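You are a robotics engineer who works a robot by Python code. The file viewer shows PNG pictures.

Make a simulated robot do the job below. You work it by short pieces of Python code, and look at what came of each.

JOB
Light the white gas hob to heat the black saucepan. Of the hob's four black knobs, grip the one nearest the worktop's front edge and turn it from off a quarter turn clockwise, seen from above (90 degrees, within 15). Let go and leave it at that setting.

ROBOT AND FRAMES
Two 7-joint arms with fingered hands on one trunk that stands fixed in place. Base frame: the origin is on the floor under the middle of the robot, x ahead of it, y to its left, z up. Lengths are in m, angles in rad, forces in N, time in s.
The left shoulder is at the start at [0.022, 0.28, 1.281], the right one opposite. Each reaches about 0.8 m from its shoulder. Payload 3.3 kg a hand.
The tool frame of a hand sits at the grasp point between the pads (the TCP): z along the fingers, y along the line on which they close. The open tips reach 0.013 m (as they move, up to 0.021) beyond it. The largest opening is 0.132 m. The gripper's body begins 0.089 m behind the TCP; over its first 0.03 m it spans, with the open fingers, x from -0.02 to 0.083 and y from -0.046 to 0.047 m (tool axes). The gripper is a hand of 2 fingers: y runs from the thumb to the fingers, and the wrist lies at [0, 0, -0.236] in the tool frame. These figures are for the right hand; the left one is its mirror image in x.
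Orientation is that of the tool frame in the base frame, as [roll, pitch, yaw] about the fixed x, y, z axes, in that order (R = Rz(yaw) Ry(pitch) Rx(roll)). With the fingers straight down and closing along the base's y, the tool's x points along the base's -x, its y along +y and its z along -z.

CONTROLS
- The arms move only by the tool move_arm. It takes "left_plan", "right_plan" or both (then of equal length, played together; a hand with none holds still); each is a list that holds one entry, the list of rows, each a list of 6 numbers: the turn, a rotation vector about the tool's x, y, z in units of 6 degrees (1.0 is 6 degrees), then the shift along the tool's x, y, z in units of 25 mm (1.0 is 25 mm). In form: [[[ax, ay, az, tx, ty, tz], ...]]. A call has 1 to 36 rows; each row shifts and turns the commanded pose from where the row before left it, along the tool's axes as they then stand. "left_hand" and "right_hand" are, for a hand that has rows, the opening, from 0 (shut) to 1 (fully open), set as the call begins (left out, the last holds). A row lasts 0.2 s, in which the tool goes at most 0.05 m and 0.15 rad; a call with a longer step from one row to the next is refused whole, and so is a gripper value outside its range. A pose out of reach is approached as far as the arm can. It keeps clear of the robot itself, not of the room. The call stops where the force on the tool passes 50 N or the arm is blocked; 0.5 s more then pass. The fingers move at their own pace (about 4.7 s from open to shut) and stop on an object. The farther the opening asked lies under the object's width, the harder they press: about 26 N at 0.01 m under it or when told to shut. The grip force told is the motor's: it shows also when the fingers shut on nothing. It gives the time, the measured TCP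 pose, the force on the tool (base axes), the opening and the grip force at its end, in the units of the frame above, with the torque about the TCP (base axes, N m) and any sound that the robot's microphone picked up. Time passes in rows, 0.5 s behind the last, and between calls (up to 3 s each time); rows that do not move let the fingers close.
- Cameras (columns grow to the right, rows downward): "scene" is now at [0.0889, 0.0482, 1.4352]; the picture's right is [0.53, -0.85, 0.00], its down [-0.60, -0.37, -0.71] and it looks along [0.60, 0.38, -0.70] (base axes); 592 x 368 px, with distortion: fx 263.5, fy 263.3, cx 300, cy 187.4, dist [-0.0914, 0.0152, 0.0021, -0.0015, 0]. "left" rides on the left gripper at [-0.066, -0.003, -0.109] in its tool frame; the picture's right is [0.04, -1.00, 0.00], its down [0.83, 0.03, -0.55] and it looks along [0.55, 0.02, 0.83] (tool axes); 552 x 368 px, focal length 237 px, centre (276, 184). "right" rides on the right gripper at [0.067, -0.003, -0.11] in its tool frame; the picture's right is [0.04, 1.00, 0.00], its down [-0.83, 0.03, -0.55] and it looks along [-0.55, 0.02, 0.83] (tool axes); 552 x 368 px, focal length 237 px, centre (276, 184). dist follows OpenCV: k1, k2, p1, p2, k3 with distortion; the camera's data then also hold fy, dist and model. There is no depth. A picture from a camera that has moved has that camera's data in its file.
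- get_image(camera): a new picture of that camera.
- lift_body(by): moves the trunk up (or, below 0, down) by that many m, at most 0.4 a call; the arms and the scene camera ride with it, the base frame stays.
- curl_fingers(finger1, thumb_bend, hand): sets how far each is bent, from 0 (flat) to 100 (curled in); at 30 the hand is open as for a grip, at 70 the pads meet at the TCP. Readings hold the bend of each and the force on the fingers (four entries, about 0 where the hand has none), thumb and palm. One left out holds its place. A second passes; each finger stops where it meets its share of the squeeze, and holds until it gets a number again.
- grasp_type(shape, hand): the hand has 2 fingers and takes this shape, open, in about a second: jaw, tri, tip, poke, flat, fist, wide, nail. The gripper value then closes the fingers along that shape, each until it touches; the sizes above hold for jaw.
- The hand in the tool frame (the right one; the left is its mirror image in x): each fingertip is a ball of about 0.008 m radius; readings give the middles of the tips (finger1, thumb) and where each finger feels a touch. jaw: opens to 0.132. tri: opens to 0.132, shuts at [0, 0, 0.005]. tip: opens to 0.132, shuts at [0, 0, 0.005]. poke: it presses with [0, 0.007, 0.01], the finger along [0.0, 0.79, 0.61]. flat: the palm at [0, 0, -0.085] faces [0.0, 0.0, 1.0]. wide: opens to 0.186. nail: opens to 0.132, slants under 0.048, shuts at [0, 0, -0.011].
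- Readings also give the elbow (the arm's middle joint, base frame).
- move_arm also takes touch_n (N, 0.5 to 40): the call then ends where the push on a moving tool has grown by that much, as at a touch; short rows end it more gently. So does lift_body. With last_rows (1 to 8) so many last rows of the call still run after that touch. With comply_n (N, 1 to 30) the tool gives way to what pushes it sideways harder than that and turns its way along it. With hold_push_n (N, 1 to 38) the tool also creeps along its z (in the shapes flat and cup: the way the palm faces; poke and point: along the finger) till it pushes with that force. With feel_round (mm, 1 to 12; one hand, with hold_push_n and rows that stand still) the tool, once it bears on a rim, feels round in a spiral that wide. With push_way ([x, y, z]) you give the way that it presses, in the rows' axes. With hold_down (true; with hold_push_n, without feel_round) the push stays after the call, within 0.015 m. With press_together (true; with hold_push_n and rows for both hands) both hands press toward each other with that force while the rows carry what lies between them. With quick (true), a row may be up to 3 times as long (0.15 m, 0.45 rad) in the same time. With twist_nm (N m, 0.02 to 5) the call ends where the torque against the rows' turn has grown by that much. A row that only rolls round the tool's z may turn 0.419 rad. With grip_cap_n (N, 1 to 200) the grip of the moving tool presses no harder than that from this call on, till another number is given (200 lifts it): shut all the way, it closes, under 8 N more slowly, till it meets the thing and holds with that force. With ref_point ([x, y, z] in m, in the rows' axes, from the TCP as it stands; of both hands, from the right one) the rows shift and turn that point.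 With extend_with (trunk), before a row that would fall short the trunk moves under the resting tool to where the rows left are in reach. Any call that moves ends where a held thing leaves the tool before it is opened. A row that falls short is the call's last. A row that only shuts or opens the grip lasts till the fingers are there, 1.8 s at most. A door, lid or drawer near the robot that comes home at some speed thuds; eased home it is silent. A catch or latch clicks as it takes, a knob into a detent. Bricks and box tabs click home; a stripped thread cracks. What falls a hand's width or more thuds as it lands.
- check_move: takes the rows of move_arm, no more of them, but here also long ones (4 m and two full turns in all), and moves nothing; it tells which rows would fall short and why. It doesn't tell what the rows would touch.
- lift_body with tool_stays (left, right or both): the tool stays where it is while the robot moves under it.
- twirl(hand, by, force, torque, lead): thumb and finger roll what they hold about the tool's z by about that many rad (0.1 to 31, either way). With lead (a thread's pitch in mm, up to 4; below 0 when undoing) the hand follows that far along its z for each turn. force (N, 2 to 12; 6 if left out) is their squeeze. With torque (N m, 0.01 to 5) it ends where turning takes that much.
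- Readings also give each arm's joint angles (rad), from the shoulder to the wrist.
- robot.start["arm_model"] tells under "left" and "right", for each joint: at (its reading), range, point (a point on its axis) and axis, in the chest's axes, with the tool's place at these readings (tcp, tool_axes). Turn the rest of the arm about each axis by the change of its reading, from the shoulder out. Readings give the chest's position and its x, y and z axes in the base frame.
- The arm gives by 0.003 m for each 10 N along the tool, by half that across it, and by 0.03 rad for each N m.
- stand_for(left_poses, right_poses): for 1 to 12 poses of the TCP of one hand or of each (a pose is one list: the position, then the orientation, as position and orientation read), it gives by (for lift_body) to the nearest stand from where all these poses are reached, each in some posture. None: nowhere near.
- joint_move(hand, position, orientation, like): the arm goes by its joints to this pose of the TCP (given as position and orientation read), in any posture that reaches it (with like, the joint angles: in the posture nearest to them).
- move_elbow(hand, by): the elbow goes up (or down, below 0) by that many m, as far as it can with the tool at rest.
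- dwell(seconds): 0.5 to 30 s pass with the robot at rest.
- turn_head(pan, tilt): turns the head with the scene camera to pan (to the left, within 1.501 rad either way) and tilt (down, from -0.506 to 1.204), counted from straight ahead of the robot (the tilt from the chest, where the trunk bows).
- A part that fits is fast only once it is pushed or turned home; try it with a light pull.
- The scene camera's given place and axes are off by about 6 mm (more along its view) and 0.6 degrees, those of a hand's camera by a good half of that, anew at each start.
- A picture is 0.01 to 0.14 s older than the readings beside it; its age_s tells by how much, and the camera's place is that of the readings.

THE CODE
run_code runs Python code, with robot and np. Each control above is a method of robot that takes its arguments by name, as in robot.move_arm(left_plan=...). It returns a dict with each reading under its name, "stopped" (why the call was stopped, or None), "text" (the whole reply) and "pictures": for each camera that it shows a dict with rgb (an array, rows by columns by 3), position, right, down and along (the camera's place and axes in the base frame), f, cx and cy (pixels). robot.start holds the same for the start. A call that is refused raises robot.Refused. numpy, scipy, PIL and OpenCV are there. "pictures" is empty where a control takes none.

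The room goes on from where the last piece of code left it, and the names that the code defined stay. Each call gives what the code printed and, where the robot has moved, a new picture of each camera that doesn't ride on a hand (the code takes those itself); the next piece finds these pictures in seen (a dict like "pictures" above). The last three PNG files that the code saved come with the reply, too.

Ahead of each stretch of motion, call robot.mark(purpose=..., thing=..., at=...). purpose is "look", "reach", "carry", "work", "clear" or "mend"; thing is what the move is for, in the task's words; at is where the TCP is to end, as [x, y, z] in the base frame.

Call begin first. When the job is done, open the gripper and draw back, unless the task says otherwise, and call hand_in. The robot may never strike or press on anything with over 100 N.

Request:
begin()

```text
The code runs in /workdir/runs/start0.
time: 0.0
left_position: [0.2578, 0.3834, 1.2676]
left_orientation: [-3.139, -0.001, 3.141]
left_ft_force: [0.2, 0.0, 0.1]
left_wrist_torque: [-0.05, 0.03, -0.01]
left_opening: 0.132
left_grasp_force: 0.1
left_shape: jaw
left_bend: [30.0, 30.0]
left_finger forces: [0.1, 0.1, 0.0, 0.1, 0.0, 0.0]
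left_fingertips: [[-0.0003, 0.0743, 0.0042], [0.0003, -0.0751, 0.0052]]
left_joint angles: [0.044, 2.56, 0.44, 1.97, -1.407, 1.059, -2.424]
left_elbow: [0.0413, 0.4293, 1.5301]
right_position: [0.2835, 0.0159, 1.242]
right_orientation: [-3.139, 0.001, 3.141]
right_ft_force: [0.5, -0.1, 0.6]
right_wrist_torque: [0.03, -0.01, -0.03]
right_opening: 0.1318
right_grasp_force: 0.1
right_shape: jaw
right_bend: [30.0, 30.0]
right_finger forces: [0.0, 0.0, 0.1, 0.0, 0.1, 0.1]
right_fingertips: [[0.0003, 0.0742, 0.0048], [0.0008, -0.074, 0.0048]]
right_joint angles: [2.585, -0.244, -1.761, 1.332, -1.368, 1.049, 1.59]
right_elbow: [0.1716, -0.1844, 1.5092]
trunk travel left (down, up): [-0.562, 0.199]
chest position: [0.0053, 0.0015, 1.28]
chest axes: [[0.9999, 0.0, -0.0112], [0.0, 1.0, -0.0019], [0.0112, 0.0019, 0.9999]]
head pan, tilt: [0.559, 0.777]
at 0 s; pictures: scene
```

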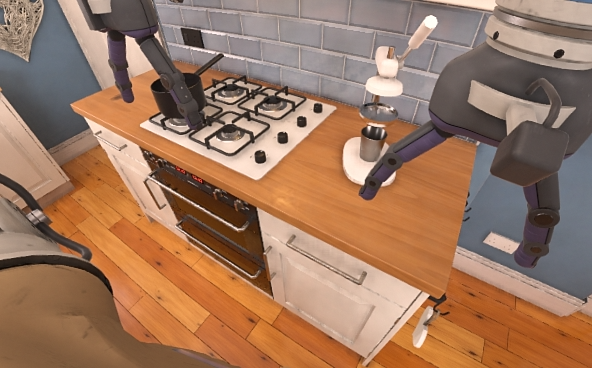

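```python
from PIL import Image
import cv2
print(robot.start.keys())
print(robot.start['arm_model'])
P={}
for c in ['scene','left','right']:
    r=robot.get_image(camera=c)
    p=r['pictures'][c]; P[c]=p
    print(c,{k:v for k,v in p.items() if k!='rgb'})
    im=Image.fromarray(p['rgb']); im.resize((im.width*2,im.height*2),Image.LANCZOS).save(f'{c}0.png')
```

```text
dict_keys(['stopped', 'text', 'time', 'left_position', 'left_orientation', 'left_ft_force', 'left_wrist_torque', 'left_opening', 'left_grasp_force', 'left_shape', 'left_bend', 'left_finger forces', 'left_fingertips', 'left_joint angles', 'left_elbow', 'right_position', 'right_orientation', 'right_ft_force', 'right_wrist_torque', 'right_opening', 'right_grasp_force', 'right_shape', 'right_bend', 'right_finger forces', 'right_fingertips', 'right_joint angles', 'right_elbow', 'trunk travel left (down, up)', 'chest position', 'chest axes', 'head pan, tilt', 'pictures', 'arm_model'])
{'left': {'at': [0.04346, 2.5597, 0.44017, 1.9696, -1.40604, 1.05872, -2.42339], 'range': [[-1.15192, 2.96706], [-0.40143, 2.56563], [-2.56563, 2.56563], [0.03491, 2.51327], [-1.46608, 1.46608], [-2.00713, 2.00713], [-3.00197, 3.00197]], 'point': [[0.0171, 0.2118, 0.0013], [0.0171, 0.2778, 0.0014], [0.0138, 0.3257, 0.0744], [0.0313, 0.4274, 0.2525], [0.206, 0.3305, 0.2632], [0.247, 0.3771, 0.2291], [0.2477, 0.3772, 0.1741]], 'axis': [[0.0, -1.0, -0.0019], [0.999, -0.0001, 0.0457], [0.0382, -0.5481, -0.8355], [0.4483, 0.7567, -0.4759], [-0.3117, -0.3667, -0.8766], [-0.7529, 0.6581, -0.0076], [-0.0123, -0.0026, 0.9999]], 'slides': [False, False, False, False, False, False, False], 'tcp': [0.2499, 0.3777, -0.0072], 'tool_axes': [[-0.9999, 0.0001, -0.0123], [0.0001, 1.0, 0.0026], [0.0123, 0.0026, -0.9999]]}, 'right': {'at': [2.58536, -0.244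, -1.76104, 1.33204, -1.36851, 1.04877, 1.59017], 'range': [[-1.15192, 2.96706], [-0.40143, 2.56563], [-2.56563, 2.56563], [0.03491, 2.51327], [-1.46608, 1.46608], [-2.00713, 2.00713], [-3.00197, 3.00197]], 'point': [[0.0171, -0.2165, 0.0005], [0.0171, -0.2826, 0.0004], [0.0617, -0.2616, 0.0725], [0.1668, -0.1857, 0.2324], [0.2114, 0.0092, 0.2381], [0.2732, 0.0105, 0.2036], [0.2739, 0.0107, 0.1486]], 'axis': [[0.0, -1.0, -0.0019], [0.8505, 0.001, -0.526], [0.5104, 0.2401, 0.8257], [-0.8592, 0.1825, 0.478], [0.4875, 0.0078, 0.8731], [-0.0202, 0.9998, 0.0023], [0.0128, 0.0026, -0.9999]], 'slides': [False, False, False, False, False, False, False], 'tcp': [0.2762, 0.0112, -0.0327], 'tool_axes': [[-0.9999, -0.0008, -0.0128], [-0.0009, 1.0, 0.0026], [0.0128, 0.0026, -0.9999]]}}
scene {'position': array([0.0889, 0.0482, 1.4352]), 'right': array([ 5.302e-01, -8.478e-01,  4.000e-04]), 'down': array([-0.596 , -0.3731, -0.7111]), 'along': array([ 0.603 ,  0.3768, -0.7031]), 'f': 263.5, 'cx': 300.0, 'cy': 187.4, 'fy': 263.3, 'dist': array([-0.0914,  0.0152,  0.0021, -0.0015,  0.    ]), 'model': 'radial', 'age_s': 0.046}
left {'position': array([0.324 , 0.3801, 1.3764]), 'right': array([-4.060e-02, -9.992e-01,  3.000e-04]), 'down': array([-0.8316,  0.0339,  0.5542]), 'along': array([-0.5538,  0.0223, -0.8324]), 'f': 237.3, 'cx': 276.0, 'cy': 184.0, 'age_s': 0.033}
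right {'position': array([0.216 , 0.0123, 1.3534]), 'right': array([-0.0413,  0.9991, -0.0011]), 'down': array([0.8324, 0.035 , 0.553 ]), 'along': array([ 0.5526,  0.0219, -0.8331]), 'f': 237.3, 'cx': 276.0, 'cy': 184.0, 'age_s': 0.028}
at 0 s; pictures: scene0.png, left0.png, right0.png
```

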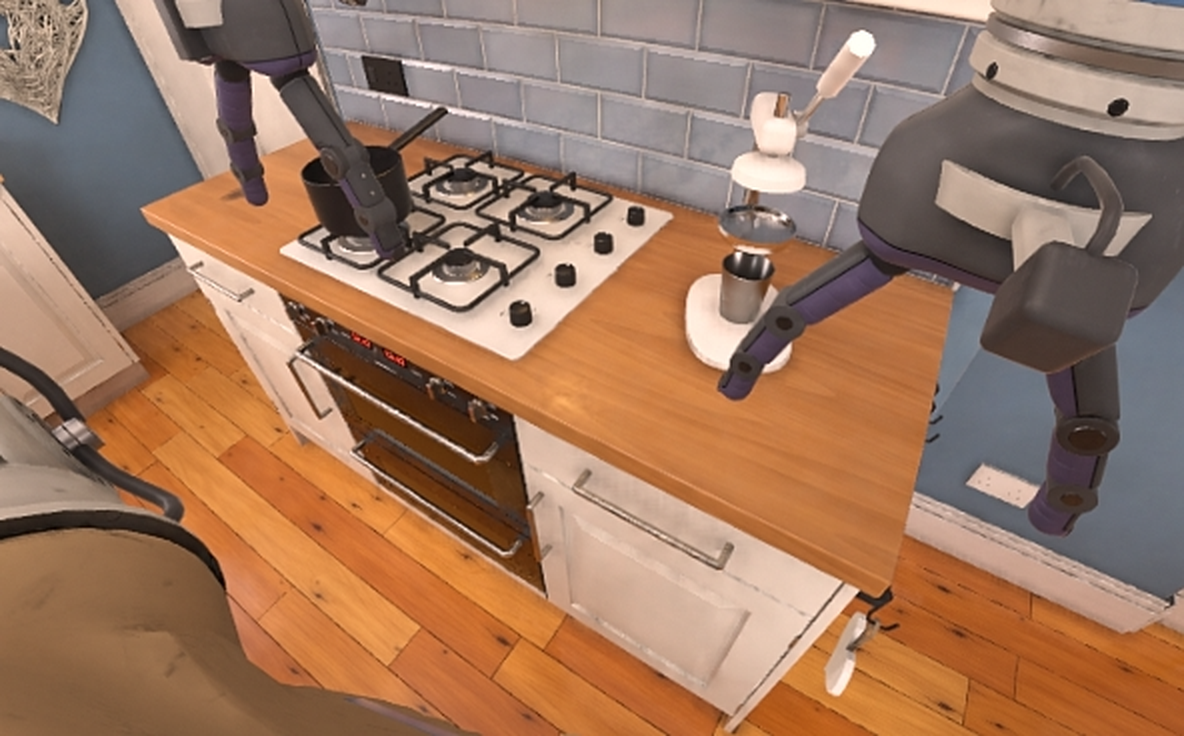

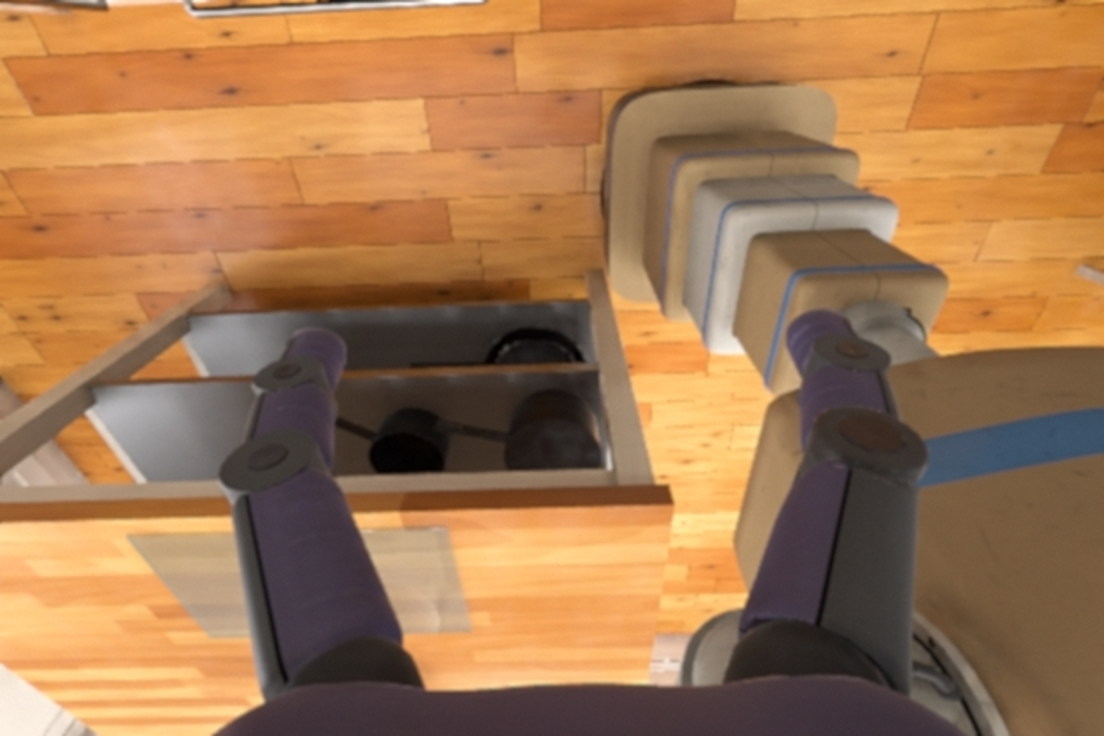

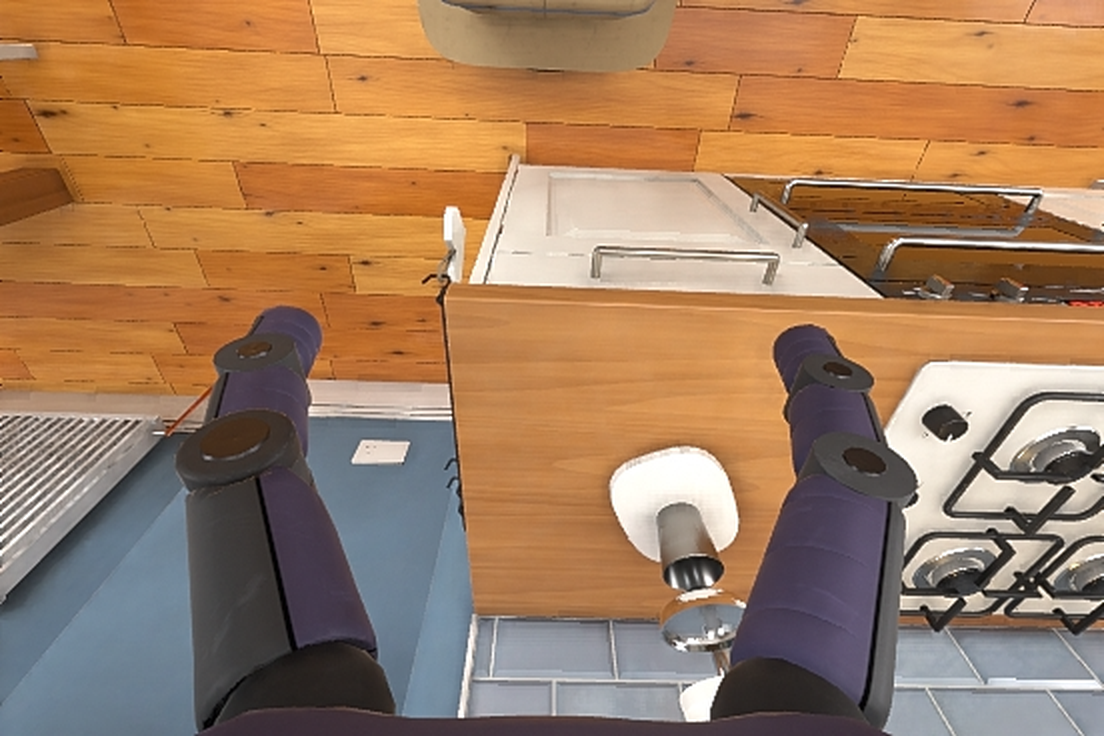

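```python
def ray(p,u,v):
    if 'dist' in p and p['dist'] is not None:
        K=np.array([[p['f'],0,p['cx']],[0,p.get('fy',p['f']),p['cy']],[0,0,1]])
        x,y=cv2.undistortPointsIter(np.array([[[u,v]]],float),K,np.array(p['dist'],float),None,None,(3,100,1e-9))[0,0]
    else:
        x,y=(u-p['cx'])/p['f'],(v-p['cy'])/p['f']
    d=np.array(p['right'])*x+np.array(p['down'])*y+np.array(p['along'])
    return np.array(p['position']),d/np.linalg.norm(d)
def tri(rs):
    A=np.zeros((3,3));b=np.zeros(3)
    for o,d in rs:
        M=np.eye(3)-np.outer(d,d);A+=M;b+=M@o
    X=np.linalg.solve(A,b)
    return X,[round(float(np.linalg.norm(np.cross(X-o,d))),4) for o,d in rs]
def onz(p,u,v,z):
    o,d=ray(p,u,v);return o+d*(z-o[2])/d[2]
def proj(p,X):
    X=np.atleast_2d(X)-np.array(p['position'])
    c=np.stack([X@p['right'],X@p['down'],X@p['along']],1)
    K=np.array([[p['f'],0,p['cx']],[0,p.get('fy',p['f']),p['cy']],[0,0,1]])
    return cv2.projectPoints(c,np.zeros(3),np.zeros(3),K,np.array(p.get('dist',np.zeros(5)),float))[0][:,0]
def crop(p,u0,v0,u1,v1,s,name):
    im=Image.fromarray(p['rgb']).crop((u0,v0,u1,v1));im=im.resize((im.width*s,im.height*s),Image.BICUBIC);im.save(name);return im
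crop(P['scene'],230,90,350,190,9,'a.png')
crop(P['right'],432,165,552,265,9,'b.png')
print(tri([ray(P['scene'],260,154),ray(P['right'],474,212)]))
print(tri([ray(P['scene'],256.5,179.5),ray(P['right'],463,181)]))
print(tri([ray(P['scene'],445,292),ray(P['right'],222,148)]))
```

```text
(array([0.54968538, 0.4750425 , 0.95078021]), [0.0098, 0.0098])
(array([0.49143277, 0.44714207, 0.9103774 ]), [0.0075, 0.0075])
(array([ 0.39998812, -0.07660547,  0.9663142 ]), [0.0001, 0.0001])
at 0 s; pictures: a.png, b.png
```

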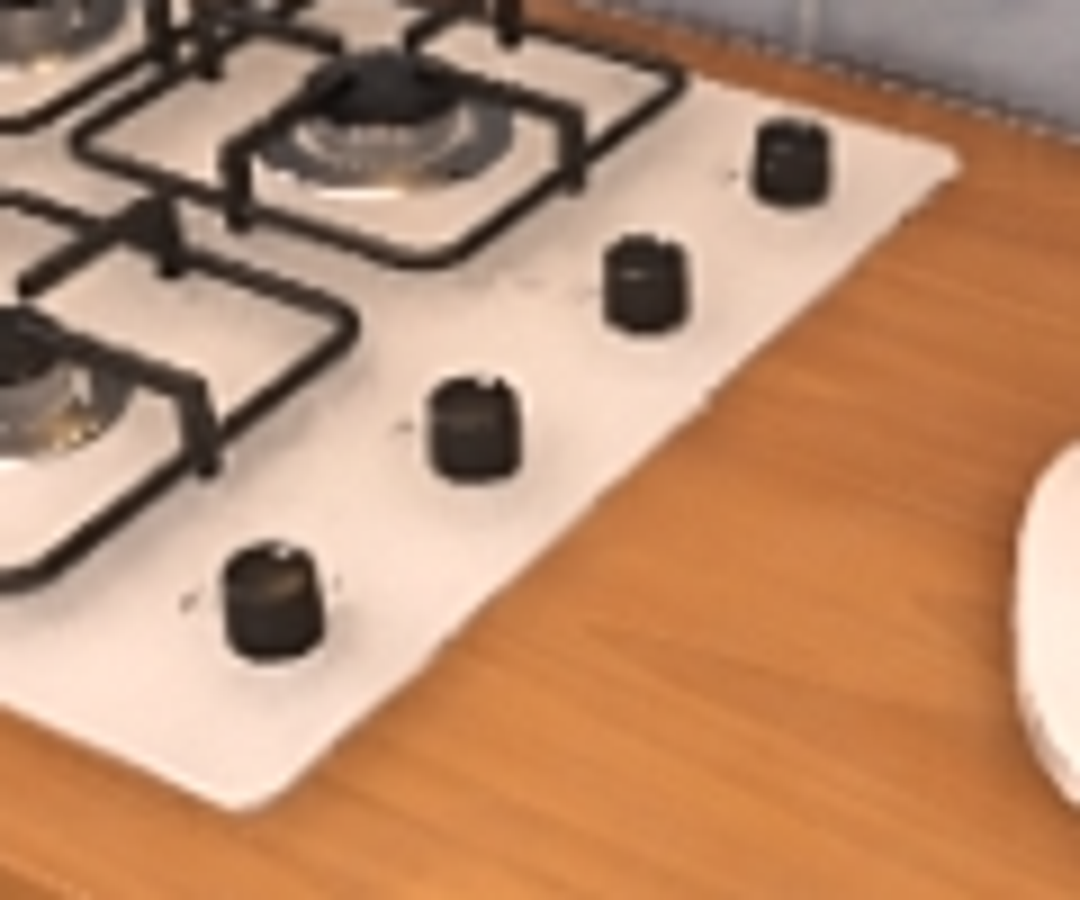

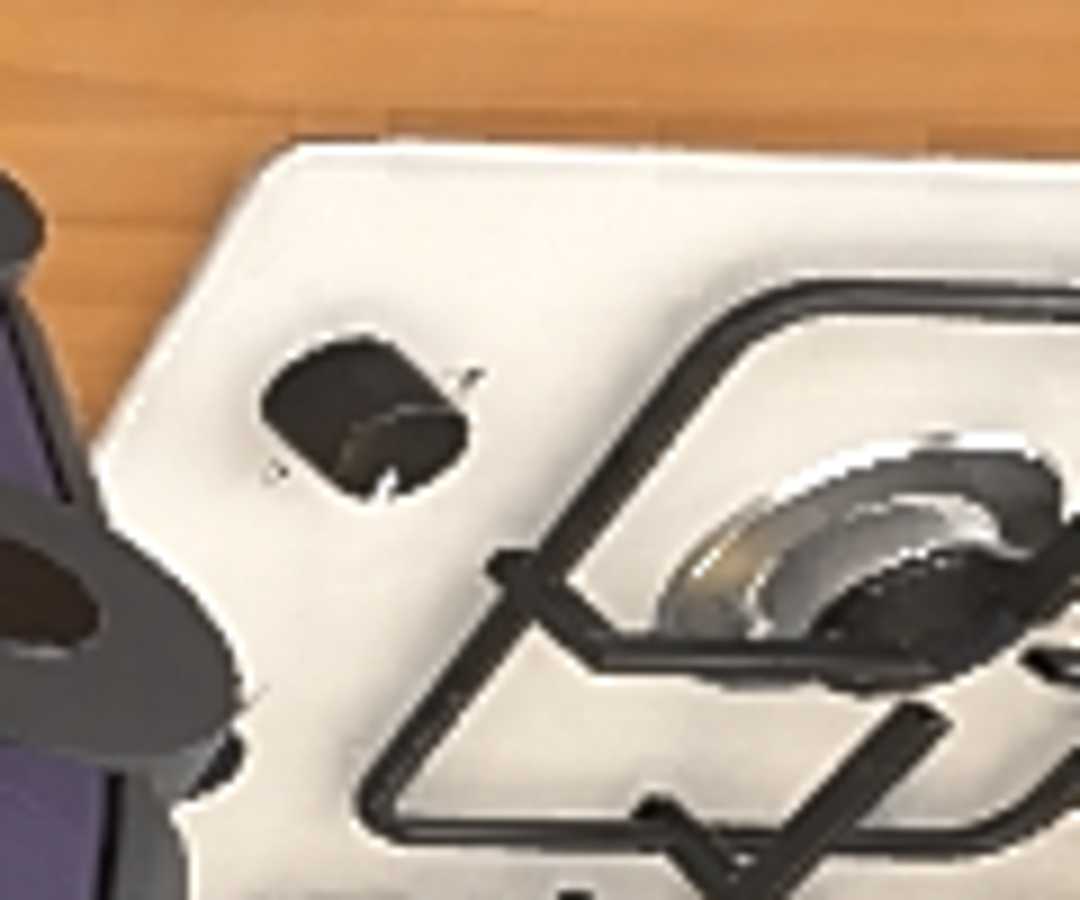

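```python
from scipy.spatial.transform import Rotation as Rot
S,Rr=P['scene'],P['right']
print('top',tri([ray(S,259.7,152.8),ray(Rr,476.2,214.7)]))
print('mark',tri([ray(S,230+188/9-.5,90+602/9-.5),ray(Rr,432+470/9-.5,165+378/9-.5)]))
print('corner',tri([ray(S,230+240/9-.5,90+812/9-.5),ray(Rr,432+290/9-.5,165+148/9-.5)]))
for z in [0.88,0.9,0.92,0.94,0.96]:
    print(z,onz(S,259.7,152.8,z).round(3),onz(Rr,476.2,214.7,z).round(3))
print('floor',onz(S,364,365,0),onz(Rr,257,78,0))
for yaw in [180,135,90,45,0,-45,-90,-135]:
    r=robot.stand_for(left_poses=[[0.56,0.48,0.93,np.pi,0,np.radians(yaw)]])
    print(yaw,r['text'])
```

```text
top (array([0.55494636, 0.48077064, 0.95158587]), [0.0082, 0.0082])
mark (array([0.55529559, 0.52201765, 0.92030639]), [0.0087, 0.0087])
corner (array([0.49075974, 0.44802076, 0.91034224]), [0.0069, 0.0069])
0.88 [0.636 0.555 0.88 ] [0.604 0.552 0.88 ]
0.9 [0.616 0.537 0.9  ] [0.588 0.529 0.9  ]
0.92 [0.596 0.518 0.92 ] [0.572 0.506 0.92 ]
0.94 [0.577 0.5   0.94 ] [0.555 0.484 0.94 ]
0.96 [0.557 0.482 0.96 ] [0.539 0.461 0.96 ]
floor [ 0.46830834 -0.07373321  0.        ] [ 0.44667306 -0.0800913   0.        ]
180 by: None
135 by: None
90 by: None
45 by: None
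0 by: None
-45 by: None
-90 by: None
-135 by: None
at 0 s; pictures: scene
```

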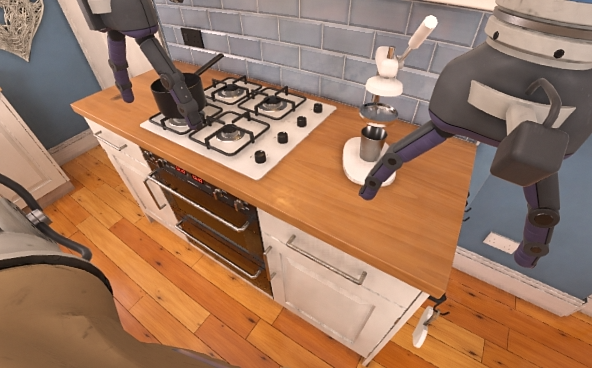

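```python
AM=robot.start['arm_model']['left']
def Rm(o): return Rot.from_euler('xyz',o).as_matrix()
def rows_to(p0,R0,p1,R1,n=1):
    rows=[];R=R0.copy();p=np.array(p0,float)
    rv=Rot.from_matrix(R0.T@R1).as_rotvec()
    for i in range(n):
        dp=(np.array(p1)-np.array(p0))/n
        rows.append(list(rv/n/np.radians(6))+list(R.T@dp/0.025))
        R=R@Rot.from_rotvec(rv/n).as_matrix()
    return rows
p0=np.array(robot.start['left_position']);R0=Rm(robot.start['left_orientation'])
r=robot.check_move(left_plan=[rows_to(p0,R0,[0.56,0.48,0.94],R0,6)])
print(r['text'])
for x,y,z in [(0.55,0.47,0.95),(0.53,0.455,0.97),(0.5,0.43,1.0),(0.48,0.41,1.0)]:
    print(x,y,z,[robot.stand_for(left_poses=[[x,y,z,np.pi,0,np.radians(yaw)]])['text'] for yaw in [180,90,0,-90]])
for t in [10,15,20,25,30,40]:
    out=[]
    for yaw in [180,135,90,45,0,-45,-90,-135]:
        a=np.arctan2(0.2,0.54)
        R=Rot.from_rotvec(-np.radians(t)*np.array([-np.sin(a),np.cos(a),0])).as_matrix()@Rm([np.pi,0,np.radians(yaw)])
        out.append(robot.stand_for(left_poses=[[0.56,0.48,0.94]+list(Rot.from_matrix(R).as_euler('xyz'))])['text'])
    print(t,R[:,2].round(2),out)
```

```text
left hand would fall short: row 5, 6 (row 5: joint 1, 2 at its end (1 is at the shoulder); short by 0.048 m and 0.0 rad; no clear posture reaches the last pose from here; it does with the tool turned by [0.367, -0.367, 0.0] rad about the base axes; with extend_with the robot looks for a place from which the rows are in reach)
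left fingertips at the last pose, as now bent (base frame): [[0.558, 0.553, 0.936], [0.558, 0.404, 0.936]]
0.55 0.47 0.95 ['by: None', 'by: None', 'by: None', 'by: None']
0.53 0.455 0.97 ['by: -0.1', 'by: -0.1', 'by: -0.1', 'by: None']
0.5 0.43 1.0 ['by: 0.0', 'by: 0.0', 'by: 0.0', 'by: 0.0']
0.48 0.41 1.0 ['by: 0.0', 'by: 0.0', 'by: 0.0', 'by: 0.0']
10 [ 0.16  0.06 -0.98] ['by: -0.1', 'by: -0.1', 'by: -0.1', 'by: -0.1', 'by: -0.1', 'by: -0.1', 'by: -0.1', 'by: -0.1']
15 [ 0.24  0.09 -0.97] ['by: -0.1', 'by: -0.1', 'by: -0.1', 'by: -0.1', 'by: -0.1', 'by: -0.1', 'by: -0.1', 'by: -0.1']
20 [ 0.32  0.12 -0.94] ['by: -0.1', 'by: -0.1', 'by: -0.1', 'by: -0.1', 'by: -0.1', 'by: -0.1', 'by: -0.1', 'by: -0.1']
25 [ 0.4   0.15 -0.91] ['by: -0.1', 'by: -0.1', 'by: -0.1', 'by: -0.1', 'by: -0.1', 'by: -0.1', 'by: -0.1', 'by: -0.1']
30 [ 0.47  0.17 -0.87] ['by: -0.1', 'by: -0.1', 'by: -0.1', 'by: -0.1', 'by: -0.1', 'by: -0.1', 'by: -0.1', 'by: -0.1']
40 [ 0.6   0.22 -0.77] ['by: 0.0', 'by: 0.0', 'by: 0.0', 'by: 0.0', 'by: 0.0', 'by: 0.0', 'by: 0.0', 'by: 0.0']
at 0 s; pictures: scene
```

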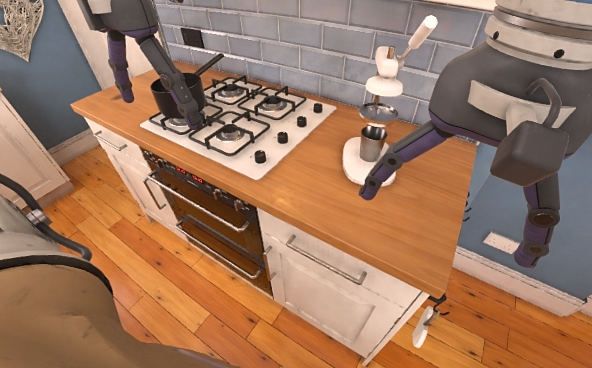

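```python
def ortho(p,z,x0,x1,y0,y1,res):
    xs=np.arange(x1,x0,-res);ys=np.arange(y1,y0,-res)
    Y,X=np.meshgrid(ys,xs)
    pts=np.stack([X.ravel(),Y.ravel(),np.full(X.size,z)],1)-np.array(p['position'])
    c=np.stack([pts@p['right'],pts@p['down'],pts@p['along']],1)
    x=c[:,0]/c[:,2];y=c[:,1]/c[:,2]
    k1,k2,p1,p2,k3=p.get('dist',np.zeros(5));r2=x*x+y*y
    xd=x*(1+k1*r2+k2*r2*r2)+2*p1*x*y+p2*(r2+2*x*x);yd=y*(1+k1*r2+k2*r2*r2)+p1*(r2+2*y*y)+2*p2*x*y
    u=xd*p['f']+p['cx'];v=yd*p.get('fy',p['f'])+p['cy'];u[c[:,2]<=0]=-10
    return cv2.remap(p['rgb'],u.reshape(X.shape).astype('f'),v.reshape(X.shape).astype('f'),cv2.INTER_CUBIC)
ims=[ortho(P[c],0,-0.1,1.1,-0.6,1.4,0.003) for c in ['scene','right','left']]
Image.fromarray(np.vstack(ims)).save('a.png')
crop(S,330,200,500,368,6,'b.png')
crop(Rr,200,60,420,170,6,'c.png')
```

```text
at 0 s; pictures: a.png, b.png, c.png
```

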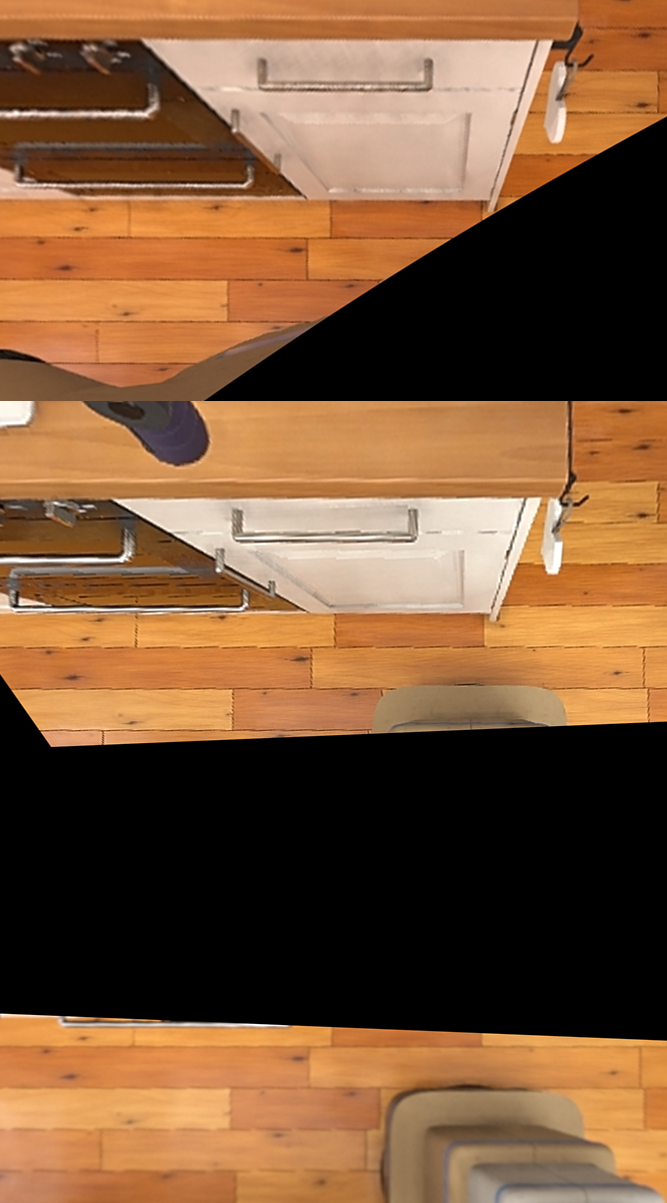

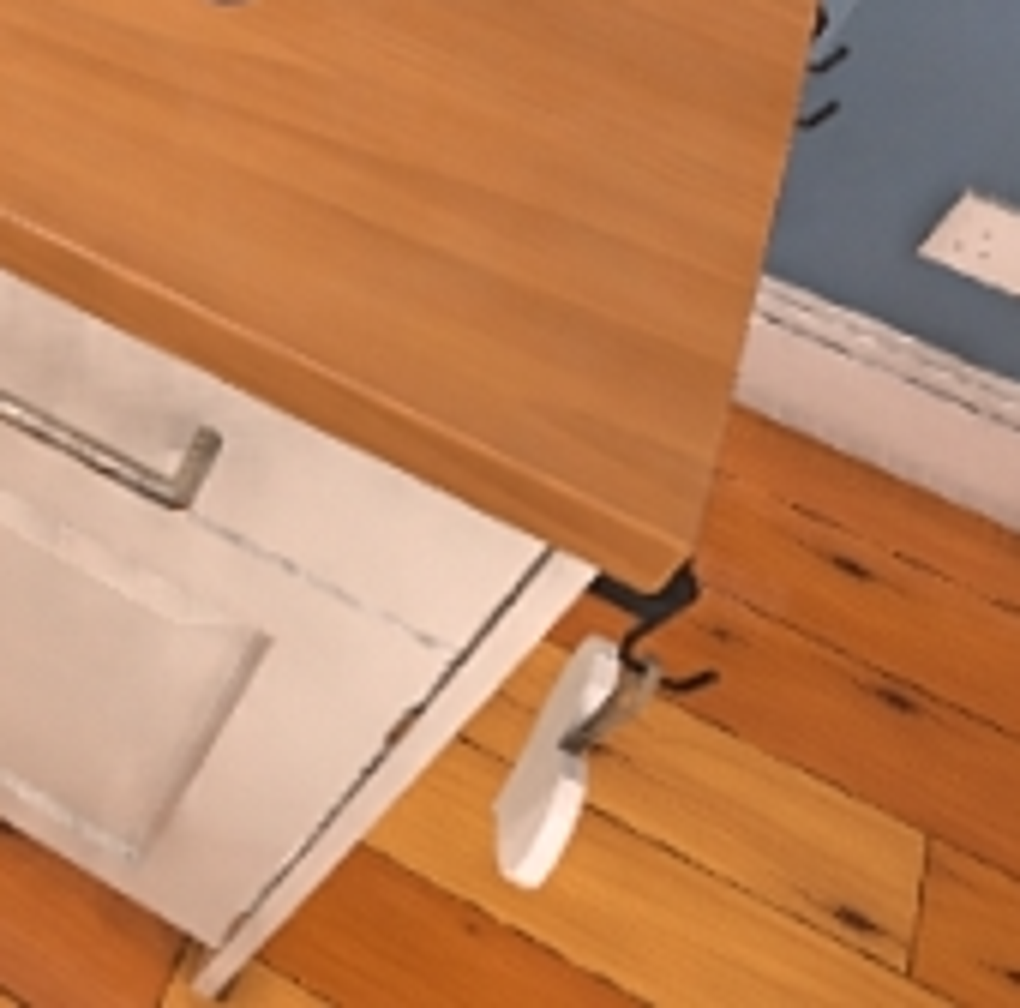

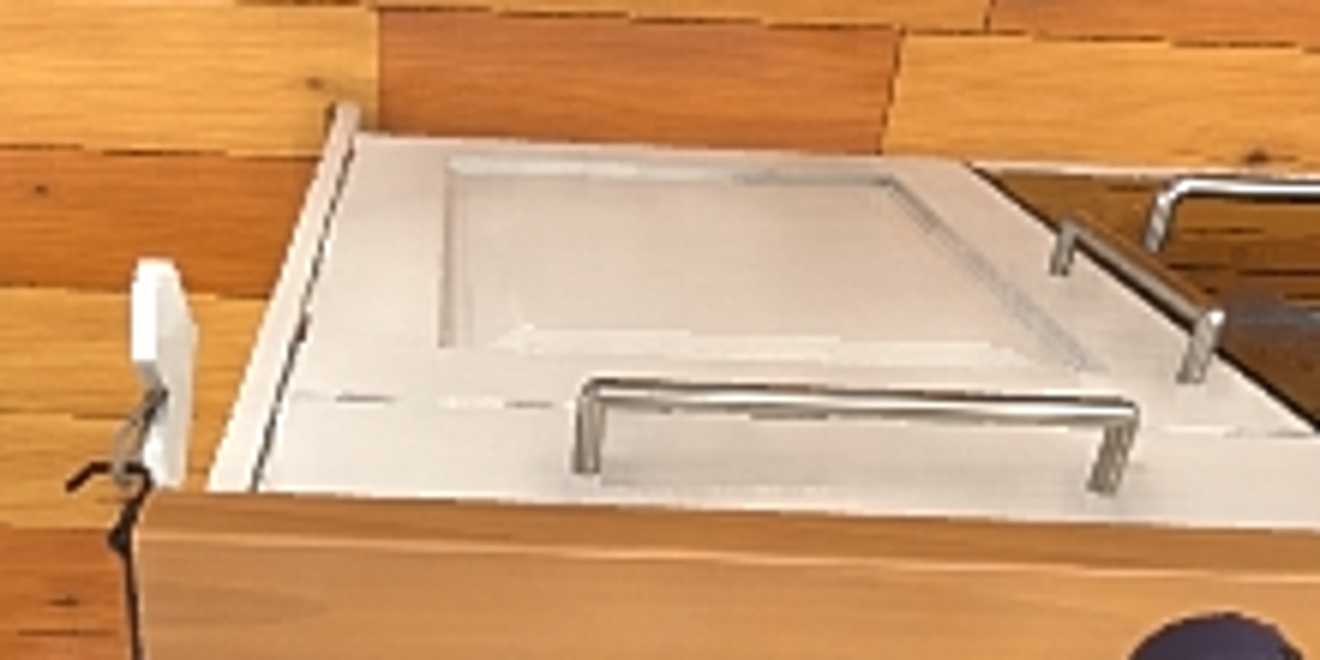

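```python
from scipy.optimize import least_squares
def w(c,r): return np.array([1.1-r*0.003,1.4-c*0.003,0])
g=[cv2.cvtColor(i,cv2.COLOR_RGB2GRAY).astype('f') for i in ims]
g=[cv2.GaussianBlur(i,(0,0),1.2) for i in g]
fl=[]
for c,r in [(320,238),(300,265),(228,281),(228,310),(66,268),(56,300),(130,232),(610,95),(620,40)]:
    h=16
    T=g[0][r-h:r+h,c-h:c+h];I=g[1][r-h-4:r+h+20,c-h-14:c+h+16]
    m=cv2.matchTemplate(I,T,cv2.TM_CCOEFF_NORMED);m2=cv2.resize(m,None,fx=5,fy=5,interpolation=cv2.INTER_CUBIC)
    _,s,_,l=cv2.minMaxLoc(m2);dc,dr=(l[0]-2)/5-14,(l[1]-2)/5-4
    print(c,r,round(s,2),dc,dr)
    if s>0.7: fl.append((proj(S,w(c,r))[0],proj(Rr,w(c+dc,r+dr))[0]))
free=[((259.7,152.8),(476.2,214.7)),((230+188/9-.5,90+602/9-.5),(432+470/9-.5,165+378/9-.5)),((230+240/9-.5,90+812/9-.5),(432+290/9-.5,165+148/9-.5)),
((330+692/6-.5,200+550/6-.5),(200+135/6-.5,60+532/6-.5)),((330+652/6-.5,200+595/6-.5),(200+152/6-.5,60+490/6-.5)),((330+208/6-.5,200+438/6-.5),(200+585/6-.5,60+468/6-.5)),((330+715/6-.5,200+675/6-.5),(200+68/6-.5,60+488/6-.5))]
def adj(p,x):
    R=Rot.from_rotvec(x[:3]).as_matrix();q=dict(p)
    for k in ['right','down','along']: q[k]=R@p[k]
    q['position']=p['position']+x[3:6];return q
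def res(x):
    a,b=adj(S,x[:6]),adj(Rr,x[6:12]);o=[]
    for u,v in fl:
        o+=list((proj(b,onz(a,*u,0))[0]-v)/0.5)
    for u,v in free:
        X,_=tri([ray(a,*u),ray(b,*v)]);o+=list((proj(a,X)[0]-u)/0.5)+list((proj(b,X)[0]-v)/0.5)
    return np.r_[o,x[:3]/0.008,x[3:6]/0.005,x[6:9]/0.005,x[9:]/0.003]
s=least_squares(res,np.zeros(12),x_scale=0.005);print(s.x.round(4),s.cost)
a,b=adj(S,s.x[:6]),adj(Rr,s.x[6:12]);xS=s.x[:6]
for u,v in free: print(tri([ray(a,*u),ray(b,*v)]))
```

```text
320 238 0.98 4.399999999999999 8.2
300 265 0.99 4.199999999999999 7.6
228 281 0.98 4.800000000000001 7.800000000000001
228 310 0.99 4.600000000000001 7.6
66 268 0.98 7.399999999999999 8.4
56 300 0.75 12.399999999999999 -4.4
130 232 0.95 6.800000000000001 9.4
610 95 0.93 -1.4000000000000004 9.4
620 40 0.7 -1.5999999999999996 10.6
[-0.0038  0.0117 -0.0072 -0.004   0.0085 -0.0057  0.0084 -0.0013  0.0038
  0.0014 -0.0031  0.0019] 202.68211362493005
(array([0.56242217, 0.4958767 , 0.93627301]), [0.001, 0.001])
(array([0.56160722, 0.53697907, 0.90551457]), [0.0007, 0.0007])
(array([0.50019598, 0.46758098, 0.88827349]), [0.0014, 0.0014])
(array([ 0.45449155, -0.09880976,  0.85942092]), [0.0008, 0.0008])
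(array([ 0.45817324, -0.10105427,  0.81158926]), [0.0006, 0.0006])
(array([0.47036511, 0.08352665, 0.74113997]), [0.0006, 0.0006])
(array([ 0.52801145, -0.17734413,  0.65508619]), [0.0002, 0.0002])
at 0 s; pictures: none, as the robot has not moved
```

```python
fl.pop(5)
s=least_squares(res,np.zeros(12),x_scale=0.005);print(s.x.round(4),s.cost)
a,b=adj(S,s.x[:6]),adj(Rr,s.x[6:12]);xS=s.x[:6];xR=s.x[6:]
for u,v in free: print(tri([ray(a,*u),ray(b,*v)]))
at=np.array(AM['at']);pts=np.array(AM['point']);axs=np.array(AM['axis']);rng=np.array(AM['range'])
C0=np.array(robot.start['chest position']);CR=np.array(robot.start['chest axes']).T
def fk(q,dz=0):
    R=np.eye(3);t=np.zeros(3);J=[]
    for i in range(7):
        J.append(R@pts[i]+t)
        Ri=Rot.from_rotvec(axs[i]/np.linalg.norm(axs[i])*(q[i]-at[i])).as_matrix()
        t=t+R@(pts[i]-Ri@pts[i]);R=R@Ri
    c=C0+[0,0,dz]
    return CR@(R@np.array(AM['tcp'])+t)+c, CR@R@np.array(AM['tool_axes']).T, np.array(J)@CR.T+c
print(fk(at))
def ik(p,R,q0,dz=0,w=0.002):
    def f(q):
        pp,RR,_=fk(q,dz)
        return np.r_[pp-p,0.3*Rot.from_matrix(RR@R.T).as_rotvec(),w*(q-q0)]
    s=least_squares(f,np.clip(q0,rng[:,0]+1e-3,rng[:,1]-1e-3),bounds=(rng[:,0],rng[:,1]))
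    return s.x,np.linalg.norm(s.fun[:6])
for q4 in [0.035,0.2,0.4,0.6,0.8,1.0]:
    q=at.copy();q[3]=q4;J=fk(q)[2];print(q4,np.linalg.norm(J[5]-J[1]))
```

```text
[-0.0036  0.0122  0.0025  0.0023 -0.0001 -0.0048  0.0024 -0.0042 -0.0009
 -0.0008  0.0001  0.0019] 5.786907459634721
(array([0.5577458 , 0.48623022, 0.94265314]), [0.0002, 0.0002])
(array([0.55937294, 0.5297004 , 0.90927264]), [0.0001, 0.0001])
(array([0.49498239, 0.45599376, 0.89778397]), [0.0009, 0.0009])
(array([ 0.42797078, -0.08885076,  0.91268688]), [0.0001, 0.0001])
(array([ 0.43287841, -0.09166662,  0.86662038]), [0.0001, 0.0001])
(array([0.4526019 , 0.07696341, 0.78379326]), [0.0006, 0.0006])
(array([ 0.49739246, -0.16158086,  0.72319697]), [0.0003, 0.0003])
(array([0.25509437, 0.37918632, 1.26928421]), array([[-9.99937770e-01,  1.29110000e-04,  1.09989000e-03],
       [ 7.66300000e-05,  1.00000494e+00,  7.00190000e-04],
       [-1.10008000e-03,  6.98620000e-04, -9.99942710e-01]]), array([[0.02241285, 0.21330247, 1.28070593],
       [0.02241397, 0.27930266, 1.28068052],
       [0.0199319 , 0.32734136, 1.35361917],
       [0.03942487, 0.42937975, 1.53131213],
       [0.21422724, 0.33250008, 1.54023853],
       [0.25484122, 0.37903529, 1.5055942 ],
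       [0.25492515, 0.37903079, 1.45059167]]))
0.035 0.5066134668901577
0.2 0.5088868297838357
0.4 0.5072073858323295
0.6 0.5006878473472077
0.8 0.489402453723853
1.0 0.4734808771555464
at 0 s; pictures: none, as the robot has not moved
```

```python
def Rg(az,t): # fingers lean by t toward azimuth az, closing line level
    return Rot.from_euler('z',az,degrees=True).as_matrix()@Rot.from_euler('y',-t,degrees=True).as_matrix()@np.diag([-1.,1,-1])
K=np.array([0.558,0.486,0.928])
np.set_printoptions(precision=3,suppress=True,linewidth=160)
for dz in [-0.1,-0.15,-0.2]:
  for t in [35,40]:
    q=at.copy();print('dz',dz,'t',t)
    pa=p0+[0,0,dz];pb=K-Rg(66,t)[:,2]*0.10
    from scipy.spatial.transform import Slerp
    sl=Slerp([0,1],Rot.from_matrix([R0,Rg(66,t)]));em=0
    for f in np.linspace(0,1,12):
        q,e=ik(pa+(pb-pa)*f,sl(f).as_matrix(),q,dz);em=max(em,e)
    print(' pre',q,round(em,4))
    for az in [66,44,21,-2,-24]:
        q,e=ik(K,Rg(az,t),q,dz);print(' ',az,q,round(e,4),fk(q,dz)[2][3])
for t in [30,35,40,45]:
    print(t,robot.stand_for(left_poses=[list(K)+list(Rot.from_matrix(Rg(az,t)).as_euler('xyz')) for az in [66,44,21,-2,-26]])['text'])
Sa=adj(S,xS)
for uv in [(259.7,152.8),(282,134.5),(301,118.5),(317.5,105)]: print(onz(Sa,*uv,0.94))
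print('grate',onz(Sa,253,142,0.91),onz(Sa,233,154.5,0.915),'press',onz(Sa,370,165,0.92))
```

```text
dz -0.1 t 35
 pre [-1.092  2.566  1.036  1.38  -1.466 -0.156 -1.294] 0.0391
  66 [-1.152  2.566  0.768  1.304 -1.169 -0.12  -1.329] 0.0411 [0.264 0.422 1.264]
  44 [-1.15   2.546  0.707  1.328 -0.983 -0.137 -1.652] 0.0 [0.261 0.428 1.262]
  21 [-1.054  2.344  0.628  1.478 -0.714 -0.127 -2.109] 0.0 [0.222 0.476 1.265]
  -2 [-1.018  2.224  0.551  1.424 -0.488  0.105 -2.587] 0.0 [0.196 0.502 1.258]
  -24 [-1.074  2.231  0.486  1.204 -0.312  0.488 -2.938] 0.0 [0.201 0.501 1.247]
dz -0.1 t 40
 pre [-1.099  2.566  1.015  1.472 -1.466 -0.237 -1.206] 0.0467
  66 [-1.152  2.566  0.765  1.368 -1.188 -0.217 -1.274] 0.0457 [0.264 0.422 1.263]
  44 [-1.152  2.542  0.699  1.413 -0.983 -0.273 -1.582] 0.0 [0.261 0.429 1.261]
  21 [-1.043  2.309  0.601  1.573 -0.654 -0.271 -2.092] 0.0 [0.214 0.484 1.263]
  -2 [-1.001  2.162  0.519  1.508 -0.392  0.    -2.606] 0.0 [0.183 0.513 1.252]
  -24 [-1.066  2.164  0.469  1.265 -0.208  0.432 -2.942] 0.0 [0.187 0.514 1.241]
dz -0.15 t 35
 pre [-0.948  2.566  0.969  1.407 -1.466 -0.062 -1.324] 0.0487
  66 [-1.152  2.566  0.954  1.2   -1.35  -0.153 -1.443] 0.0317 [0.264 0.419 1.218]
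  44 [-1.119  2.489  0.918  1.294 -1.181 -0.164 -1.771] 0.0 [0.251 0.438 1.22 ]
  21 [-1.041  2.272  0.882  1.455 -0.957 -0.129 -2.217] 0.0 [0.209 0.488 1.217]
  -2 [-1.009  2.152  0.831  1.401 -0.776  0.106 -2.709] 0.0 [0.183 0.511 1.207]
  -24 [-0.962  2.22   0.554  1.204 -0.498  0.534 -3.002] 0.0 [0.191 0.502 1.217]
dz -0.15 t 40
 pre [-0.953  2.566  0.955  1.499 -1.466 -0.142 -1.24 ] 0.0548
  66 [-1.152  2.566  0.943  1.275 -1.361 -0.243 -1.373] 0.0343 [0.264 0.419 1.218]
  44 [-1.117  2.475  0.905  1.399 -1.173 -0.29  -1.689] 0.0 [0.249 0.442 1.219]
  21 [-1.03   2.223  0.86   1.567 -0.898 -0.262 -2.186] 0.0 [0.199 0.498 1.213]
  -2 [-0.997  2.073  0.815  1.504 -0.687  0.007 -2.713] 0.0 [0.166 0.525 1.199]
  -24 [-0.944  2.142  0.542  1.28  -0.406  0.473 -3.002] 0.0 [0.175 0.516 1.209]
dz -0.2 t 35
 pre [-0.82   2.566  0.918  1.417 -1.466  0.015 -1.371] 0.061
  66 [-1.14   2.566  1.101  1.098 -1.466 -0.198 -1.561] 0.0312 [0.263 0.417 1.175]
  44 [-1.092  2.481  1.092  1.216 -1.349 -0.179 -1.879] 0.0 [0.247 0.438 1.18 ]
  21 [-1.033  2.26   1.091  1.39  -1.159 -0.121 -2.302] 0.0 [0.206 0.488 1.173]
  -2 [-1.01   2.145  1.059  1.333 -1.009  0.113 -2.797] 0.0 [0.182 0.51  1.163]
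  -24 [-0.844  2.26   0.525  1.175 -0.584  0.617 -3.002] 0.0 [0.186 0.495 1.191]
dz -0.2 t 40
 pre [-0.823  2.566  0.91   1.506 -1.466 -0.063 -1.293] 0.0651
  66 [-1.145  2.566  1.085  1.17  -1.466 -0.28  -1.492] 0.032 [0.264 0.417 1.173]
  44 [-1.089  2.453  1.082  1.343 -1.338 -0.294 -1.785] 0.0 [0.243 0.445 1.179]
  21 [-1.025  2.199  1.079  1.523 -1.104 -0.241 -2.253] 0.0 [0.194 0.5   1.167]
  -2 [-1.004  2.056  1.057  1.459 -0.922  0.023 -2.777] 0.0 [0.163 0.526 1.152]
  -24 [-0.817  2.172  0.529  1.262 -0.512  0.543 -3.002] 0.0 [0.169 0.512 1.182]
30 by: -0.2
35 by: -0.2
40 by: -0.2
45 by: -0.2
[0.56  0.488 0.94 ]
[0.676 0.487 0.94 ]
[0.794 0.488 0.94 ]
[0.913 0.487 0.94 ]
grate [0.623 0.572 0.91 ] [0.533 0.578 0.915] press [0.708 0.19  0.92 ]
at 0 s; pictures: scene
```

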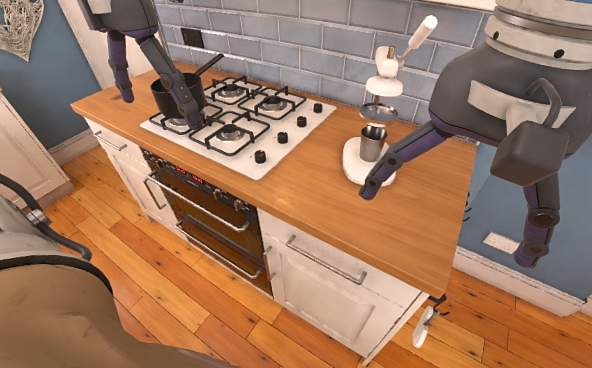

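```python
def marg(q): return np.minimum(q-rng[:,0],rng[:,1]-q)
for dz in [-0.1,-0.15]:
 for t in [35,40]:
  for seed in [[0.8,0.3,-0.3,1.2,0,-1,0],[1.2,0.6,-1.0,1.2,1,0,-1],[1.5,0.6,-1.5,1.2,-1,0,-1.5],[1.8,0.6,-2.0,1.2,-1,0,-1.5],[1.2,0.6,-1.0,1.2,-1,-0.5,-1.5]]:
    q=np.array(seed);out=[]
    for az in np.linspace(66,-24,10):
        q,e=ik(K,Rg(az,t),q,dz);out.append((q,e))
    print(dz,t,'err',round(max(e for q,e in out),4),'marg',round(min(marg(q).min() for q,e in out),2),out[0][0],out[-1][0],fk(out[0][0],dz)[2][3])
```

```text
-0.1 35 err 0.0002 marg 0.0 [ 1.126  0.188 -0.488  0.711  1.466 -1.506  1.37 ] [ 0.982  0.211  0.613  1.157  0.604 -1.783 -0.016] [0.293 0.32  1.077]
-0.1 35 err 0.0001 marg 0.0 [ 1.775  0.406 -2.151  0.846 -1.321 -0.147 -1.542] [ 2.035  0.938 -2.555  1.194 -0.398  0.474 -3.002] [0.297 0.373 1.219]
-0.1 35 err 0.0 marg 0.0 [ 1.71   0.435 -1.933  0.786 -1.393 -0.31  -1.64 ] [ 2.035  0.938 -2.555  1.194 -0.398  0.474 -3.002] [0.297 0.378 1.206]
-0.1 35 err 0.0 marg 0.0 [ 1.801  0.39  -2.24   0.873 -1.285 -0.082 -1.498] [ 2.035  0.938 -2.555  1.194 -0.398  0.474 -3.002] [0.297 0.37  1.225]
-0.1 35 err 0.0 marg 0.0 [ 1.614  0.462 -1.608  0.714 -1.466 -0.565 -1.769] [ 2.035  0.938 -2.555  1.194 -0.398  0.474 -3.002] [0.296 0.384 1.189]
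-0.1 40 err 0.0002 marg 0.0 [ 1.072  0.259 -0.701  0.824  1.466 -1.605  1.504] [ 0.967  0.157  0.77   1.238  0.458 -1.77   0.016] [0.283 0.336 1.061]
-0.1 40 err 0.0001 marg 0.0 [ 1.172 -0.127  0.388  0.828  1.466 -0.584  0.928] [ 1.03   0.221  0.623  1.087  1.021 -1.766 -0.435] [0.299 0.253 1.09 ]
-0.1 40 err 0.0008 marg 0.0 [ 1.696  0.438 -1.937  0.873 -1.409 -0.414 -1.547] [ 2.036  1.006 -2.566  1.256 -0.294  0.422 -3.002] [0.297 0.379 1.203]
-0.1 40 err 0.0008 marg 0.0 [ 1.793  0.384 -2.242  0.947 -1.301 -0.191 -1.414] [ 2.036  1.006 -2.566  1.256 -0.294  0.422 -3.002] [0.298 0.368 1.222]
-0.1 40 err 0.0008 marg 0.0 [ 1.623  0.462 -1.71   0.826 -1.466 -0.587 -1.636] [ 2.036  1.006 -2.566  1.256 -0.294  0.422 -3.002] [0.296 0.384 1.188]
-0.15 35 err 0.0002 marg 0.0 [ 1.241  0.331 -0.871  0.769  1.466 -1.894  1.473] [ 1.077  0.306  0.391  1.093  0.921 -1.912 -0.178] [0.295 0.354 1.054]
-0.15 35 err 0.0031 marg 0.0 [ 1.89   0.387 -2.202  0.848 -1.379 -0.062 -1.567] [ 2.17   0.924 -2.566  1.204 -0.514  0.524 -3.002] [0.293 0.368 1.2  ]
-0.15 35 err 0.0031 marg 0.0 [ 1.82   0.418 -1.965  0.772 -1.466 -0.245 -1.667] [ 2.17   0.924 -2.566  1.204 -0.514  0.524 -3.002] [0.294 0.374 1.186]
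-0.15 35 err 0.0031 marg 0.0 [ 1.904  0.379 -2.249  0.864 -1.358 -0.026 -1.545] [ 2.17   0.924 -2.566  1.204 -0.514  0.524 -3.002] [0.292 0.367 1.203]
-0.15 35 err 0.0031 marg 0.0 [ 1.82   0.418 -1.965  0.772 -1.466 -0.245 -1.667] [ 2.17   0.924 -2.566  1.204 -0.514  0.524 -3.002] [0.294 0.374 1.186]
-0.15 40 err 0.0001 marg 0.09 [ 1.146  0.466 -0.94   1.082  1.143 -1.92   1.892] [ 1.023  0.22   0.627  1.254  0.575 -1.881  0.02 ] [0.275 0.39  1.032]
-0.15 40 err 0.0001 marg 0.0 [ 1.347 -0.207  0.68   0.893  1.466 -0.312  0.705] [ 1.815  0.299  1.843  0.887  1.466 -0.309 -1.597] [0.308 0.237 1.085]
-0.15 40 err 0.0043 marg 0.0 [ 1.825  0.422 -2.011  0.892 -1.466 -0.313 -1.547] [ 2.18   1.    -2.566  1.274 -0.429  0.465 -3.002] [0.293 0.375 1.186]
-0.15 40 err 0.0043 marg 0.0 [ 1.9    0.381 -2.244  0.958 -1.372 -0.138 -1.453] [ 2.18   1.    -2.566  1.274 -0.429  0.465 -3.002] [0.292 0.367 1.202]
-0.15 40 err 0.0043 marg 0.0 [ 1.825  0.423 -2.01   0.892 -1.466 -0.313 -1.547] [ 2.18   1.    -2.566  1.274 -0.429  0.465 -3.002] [0.293 0.375 1.186]
at 0 s; pictures: none, as the robot has not moved
```

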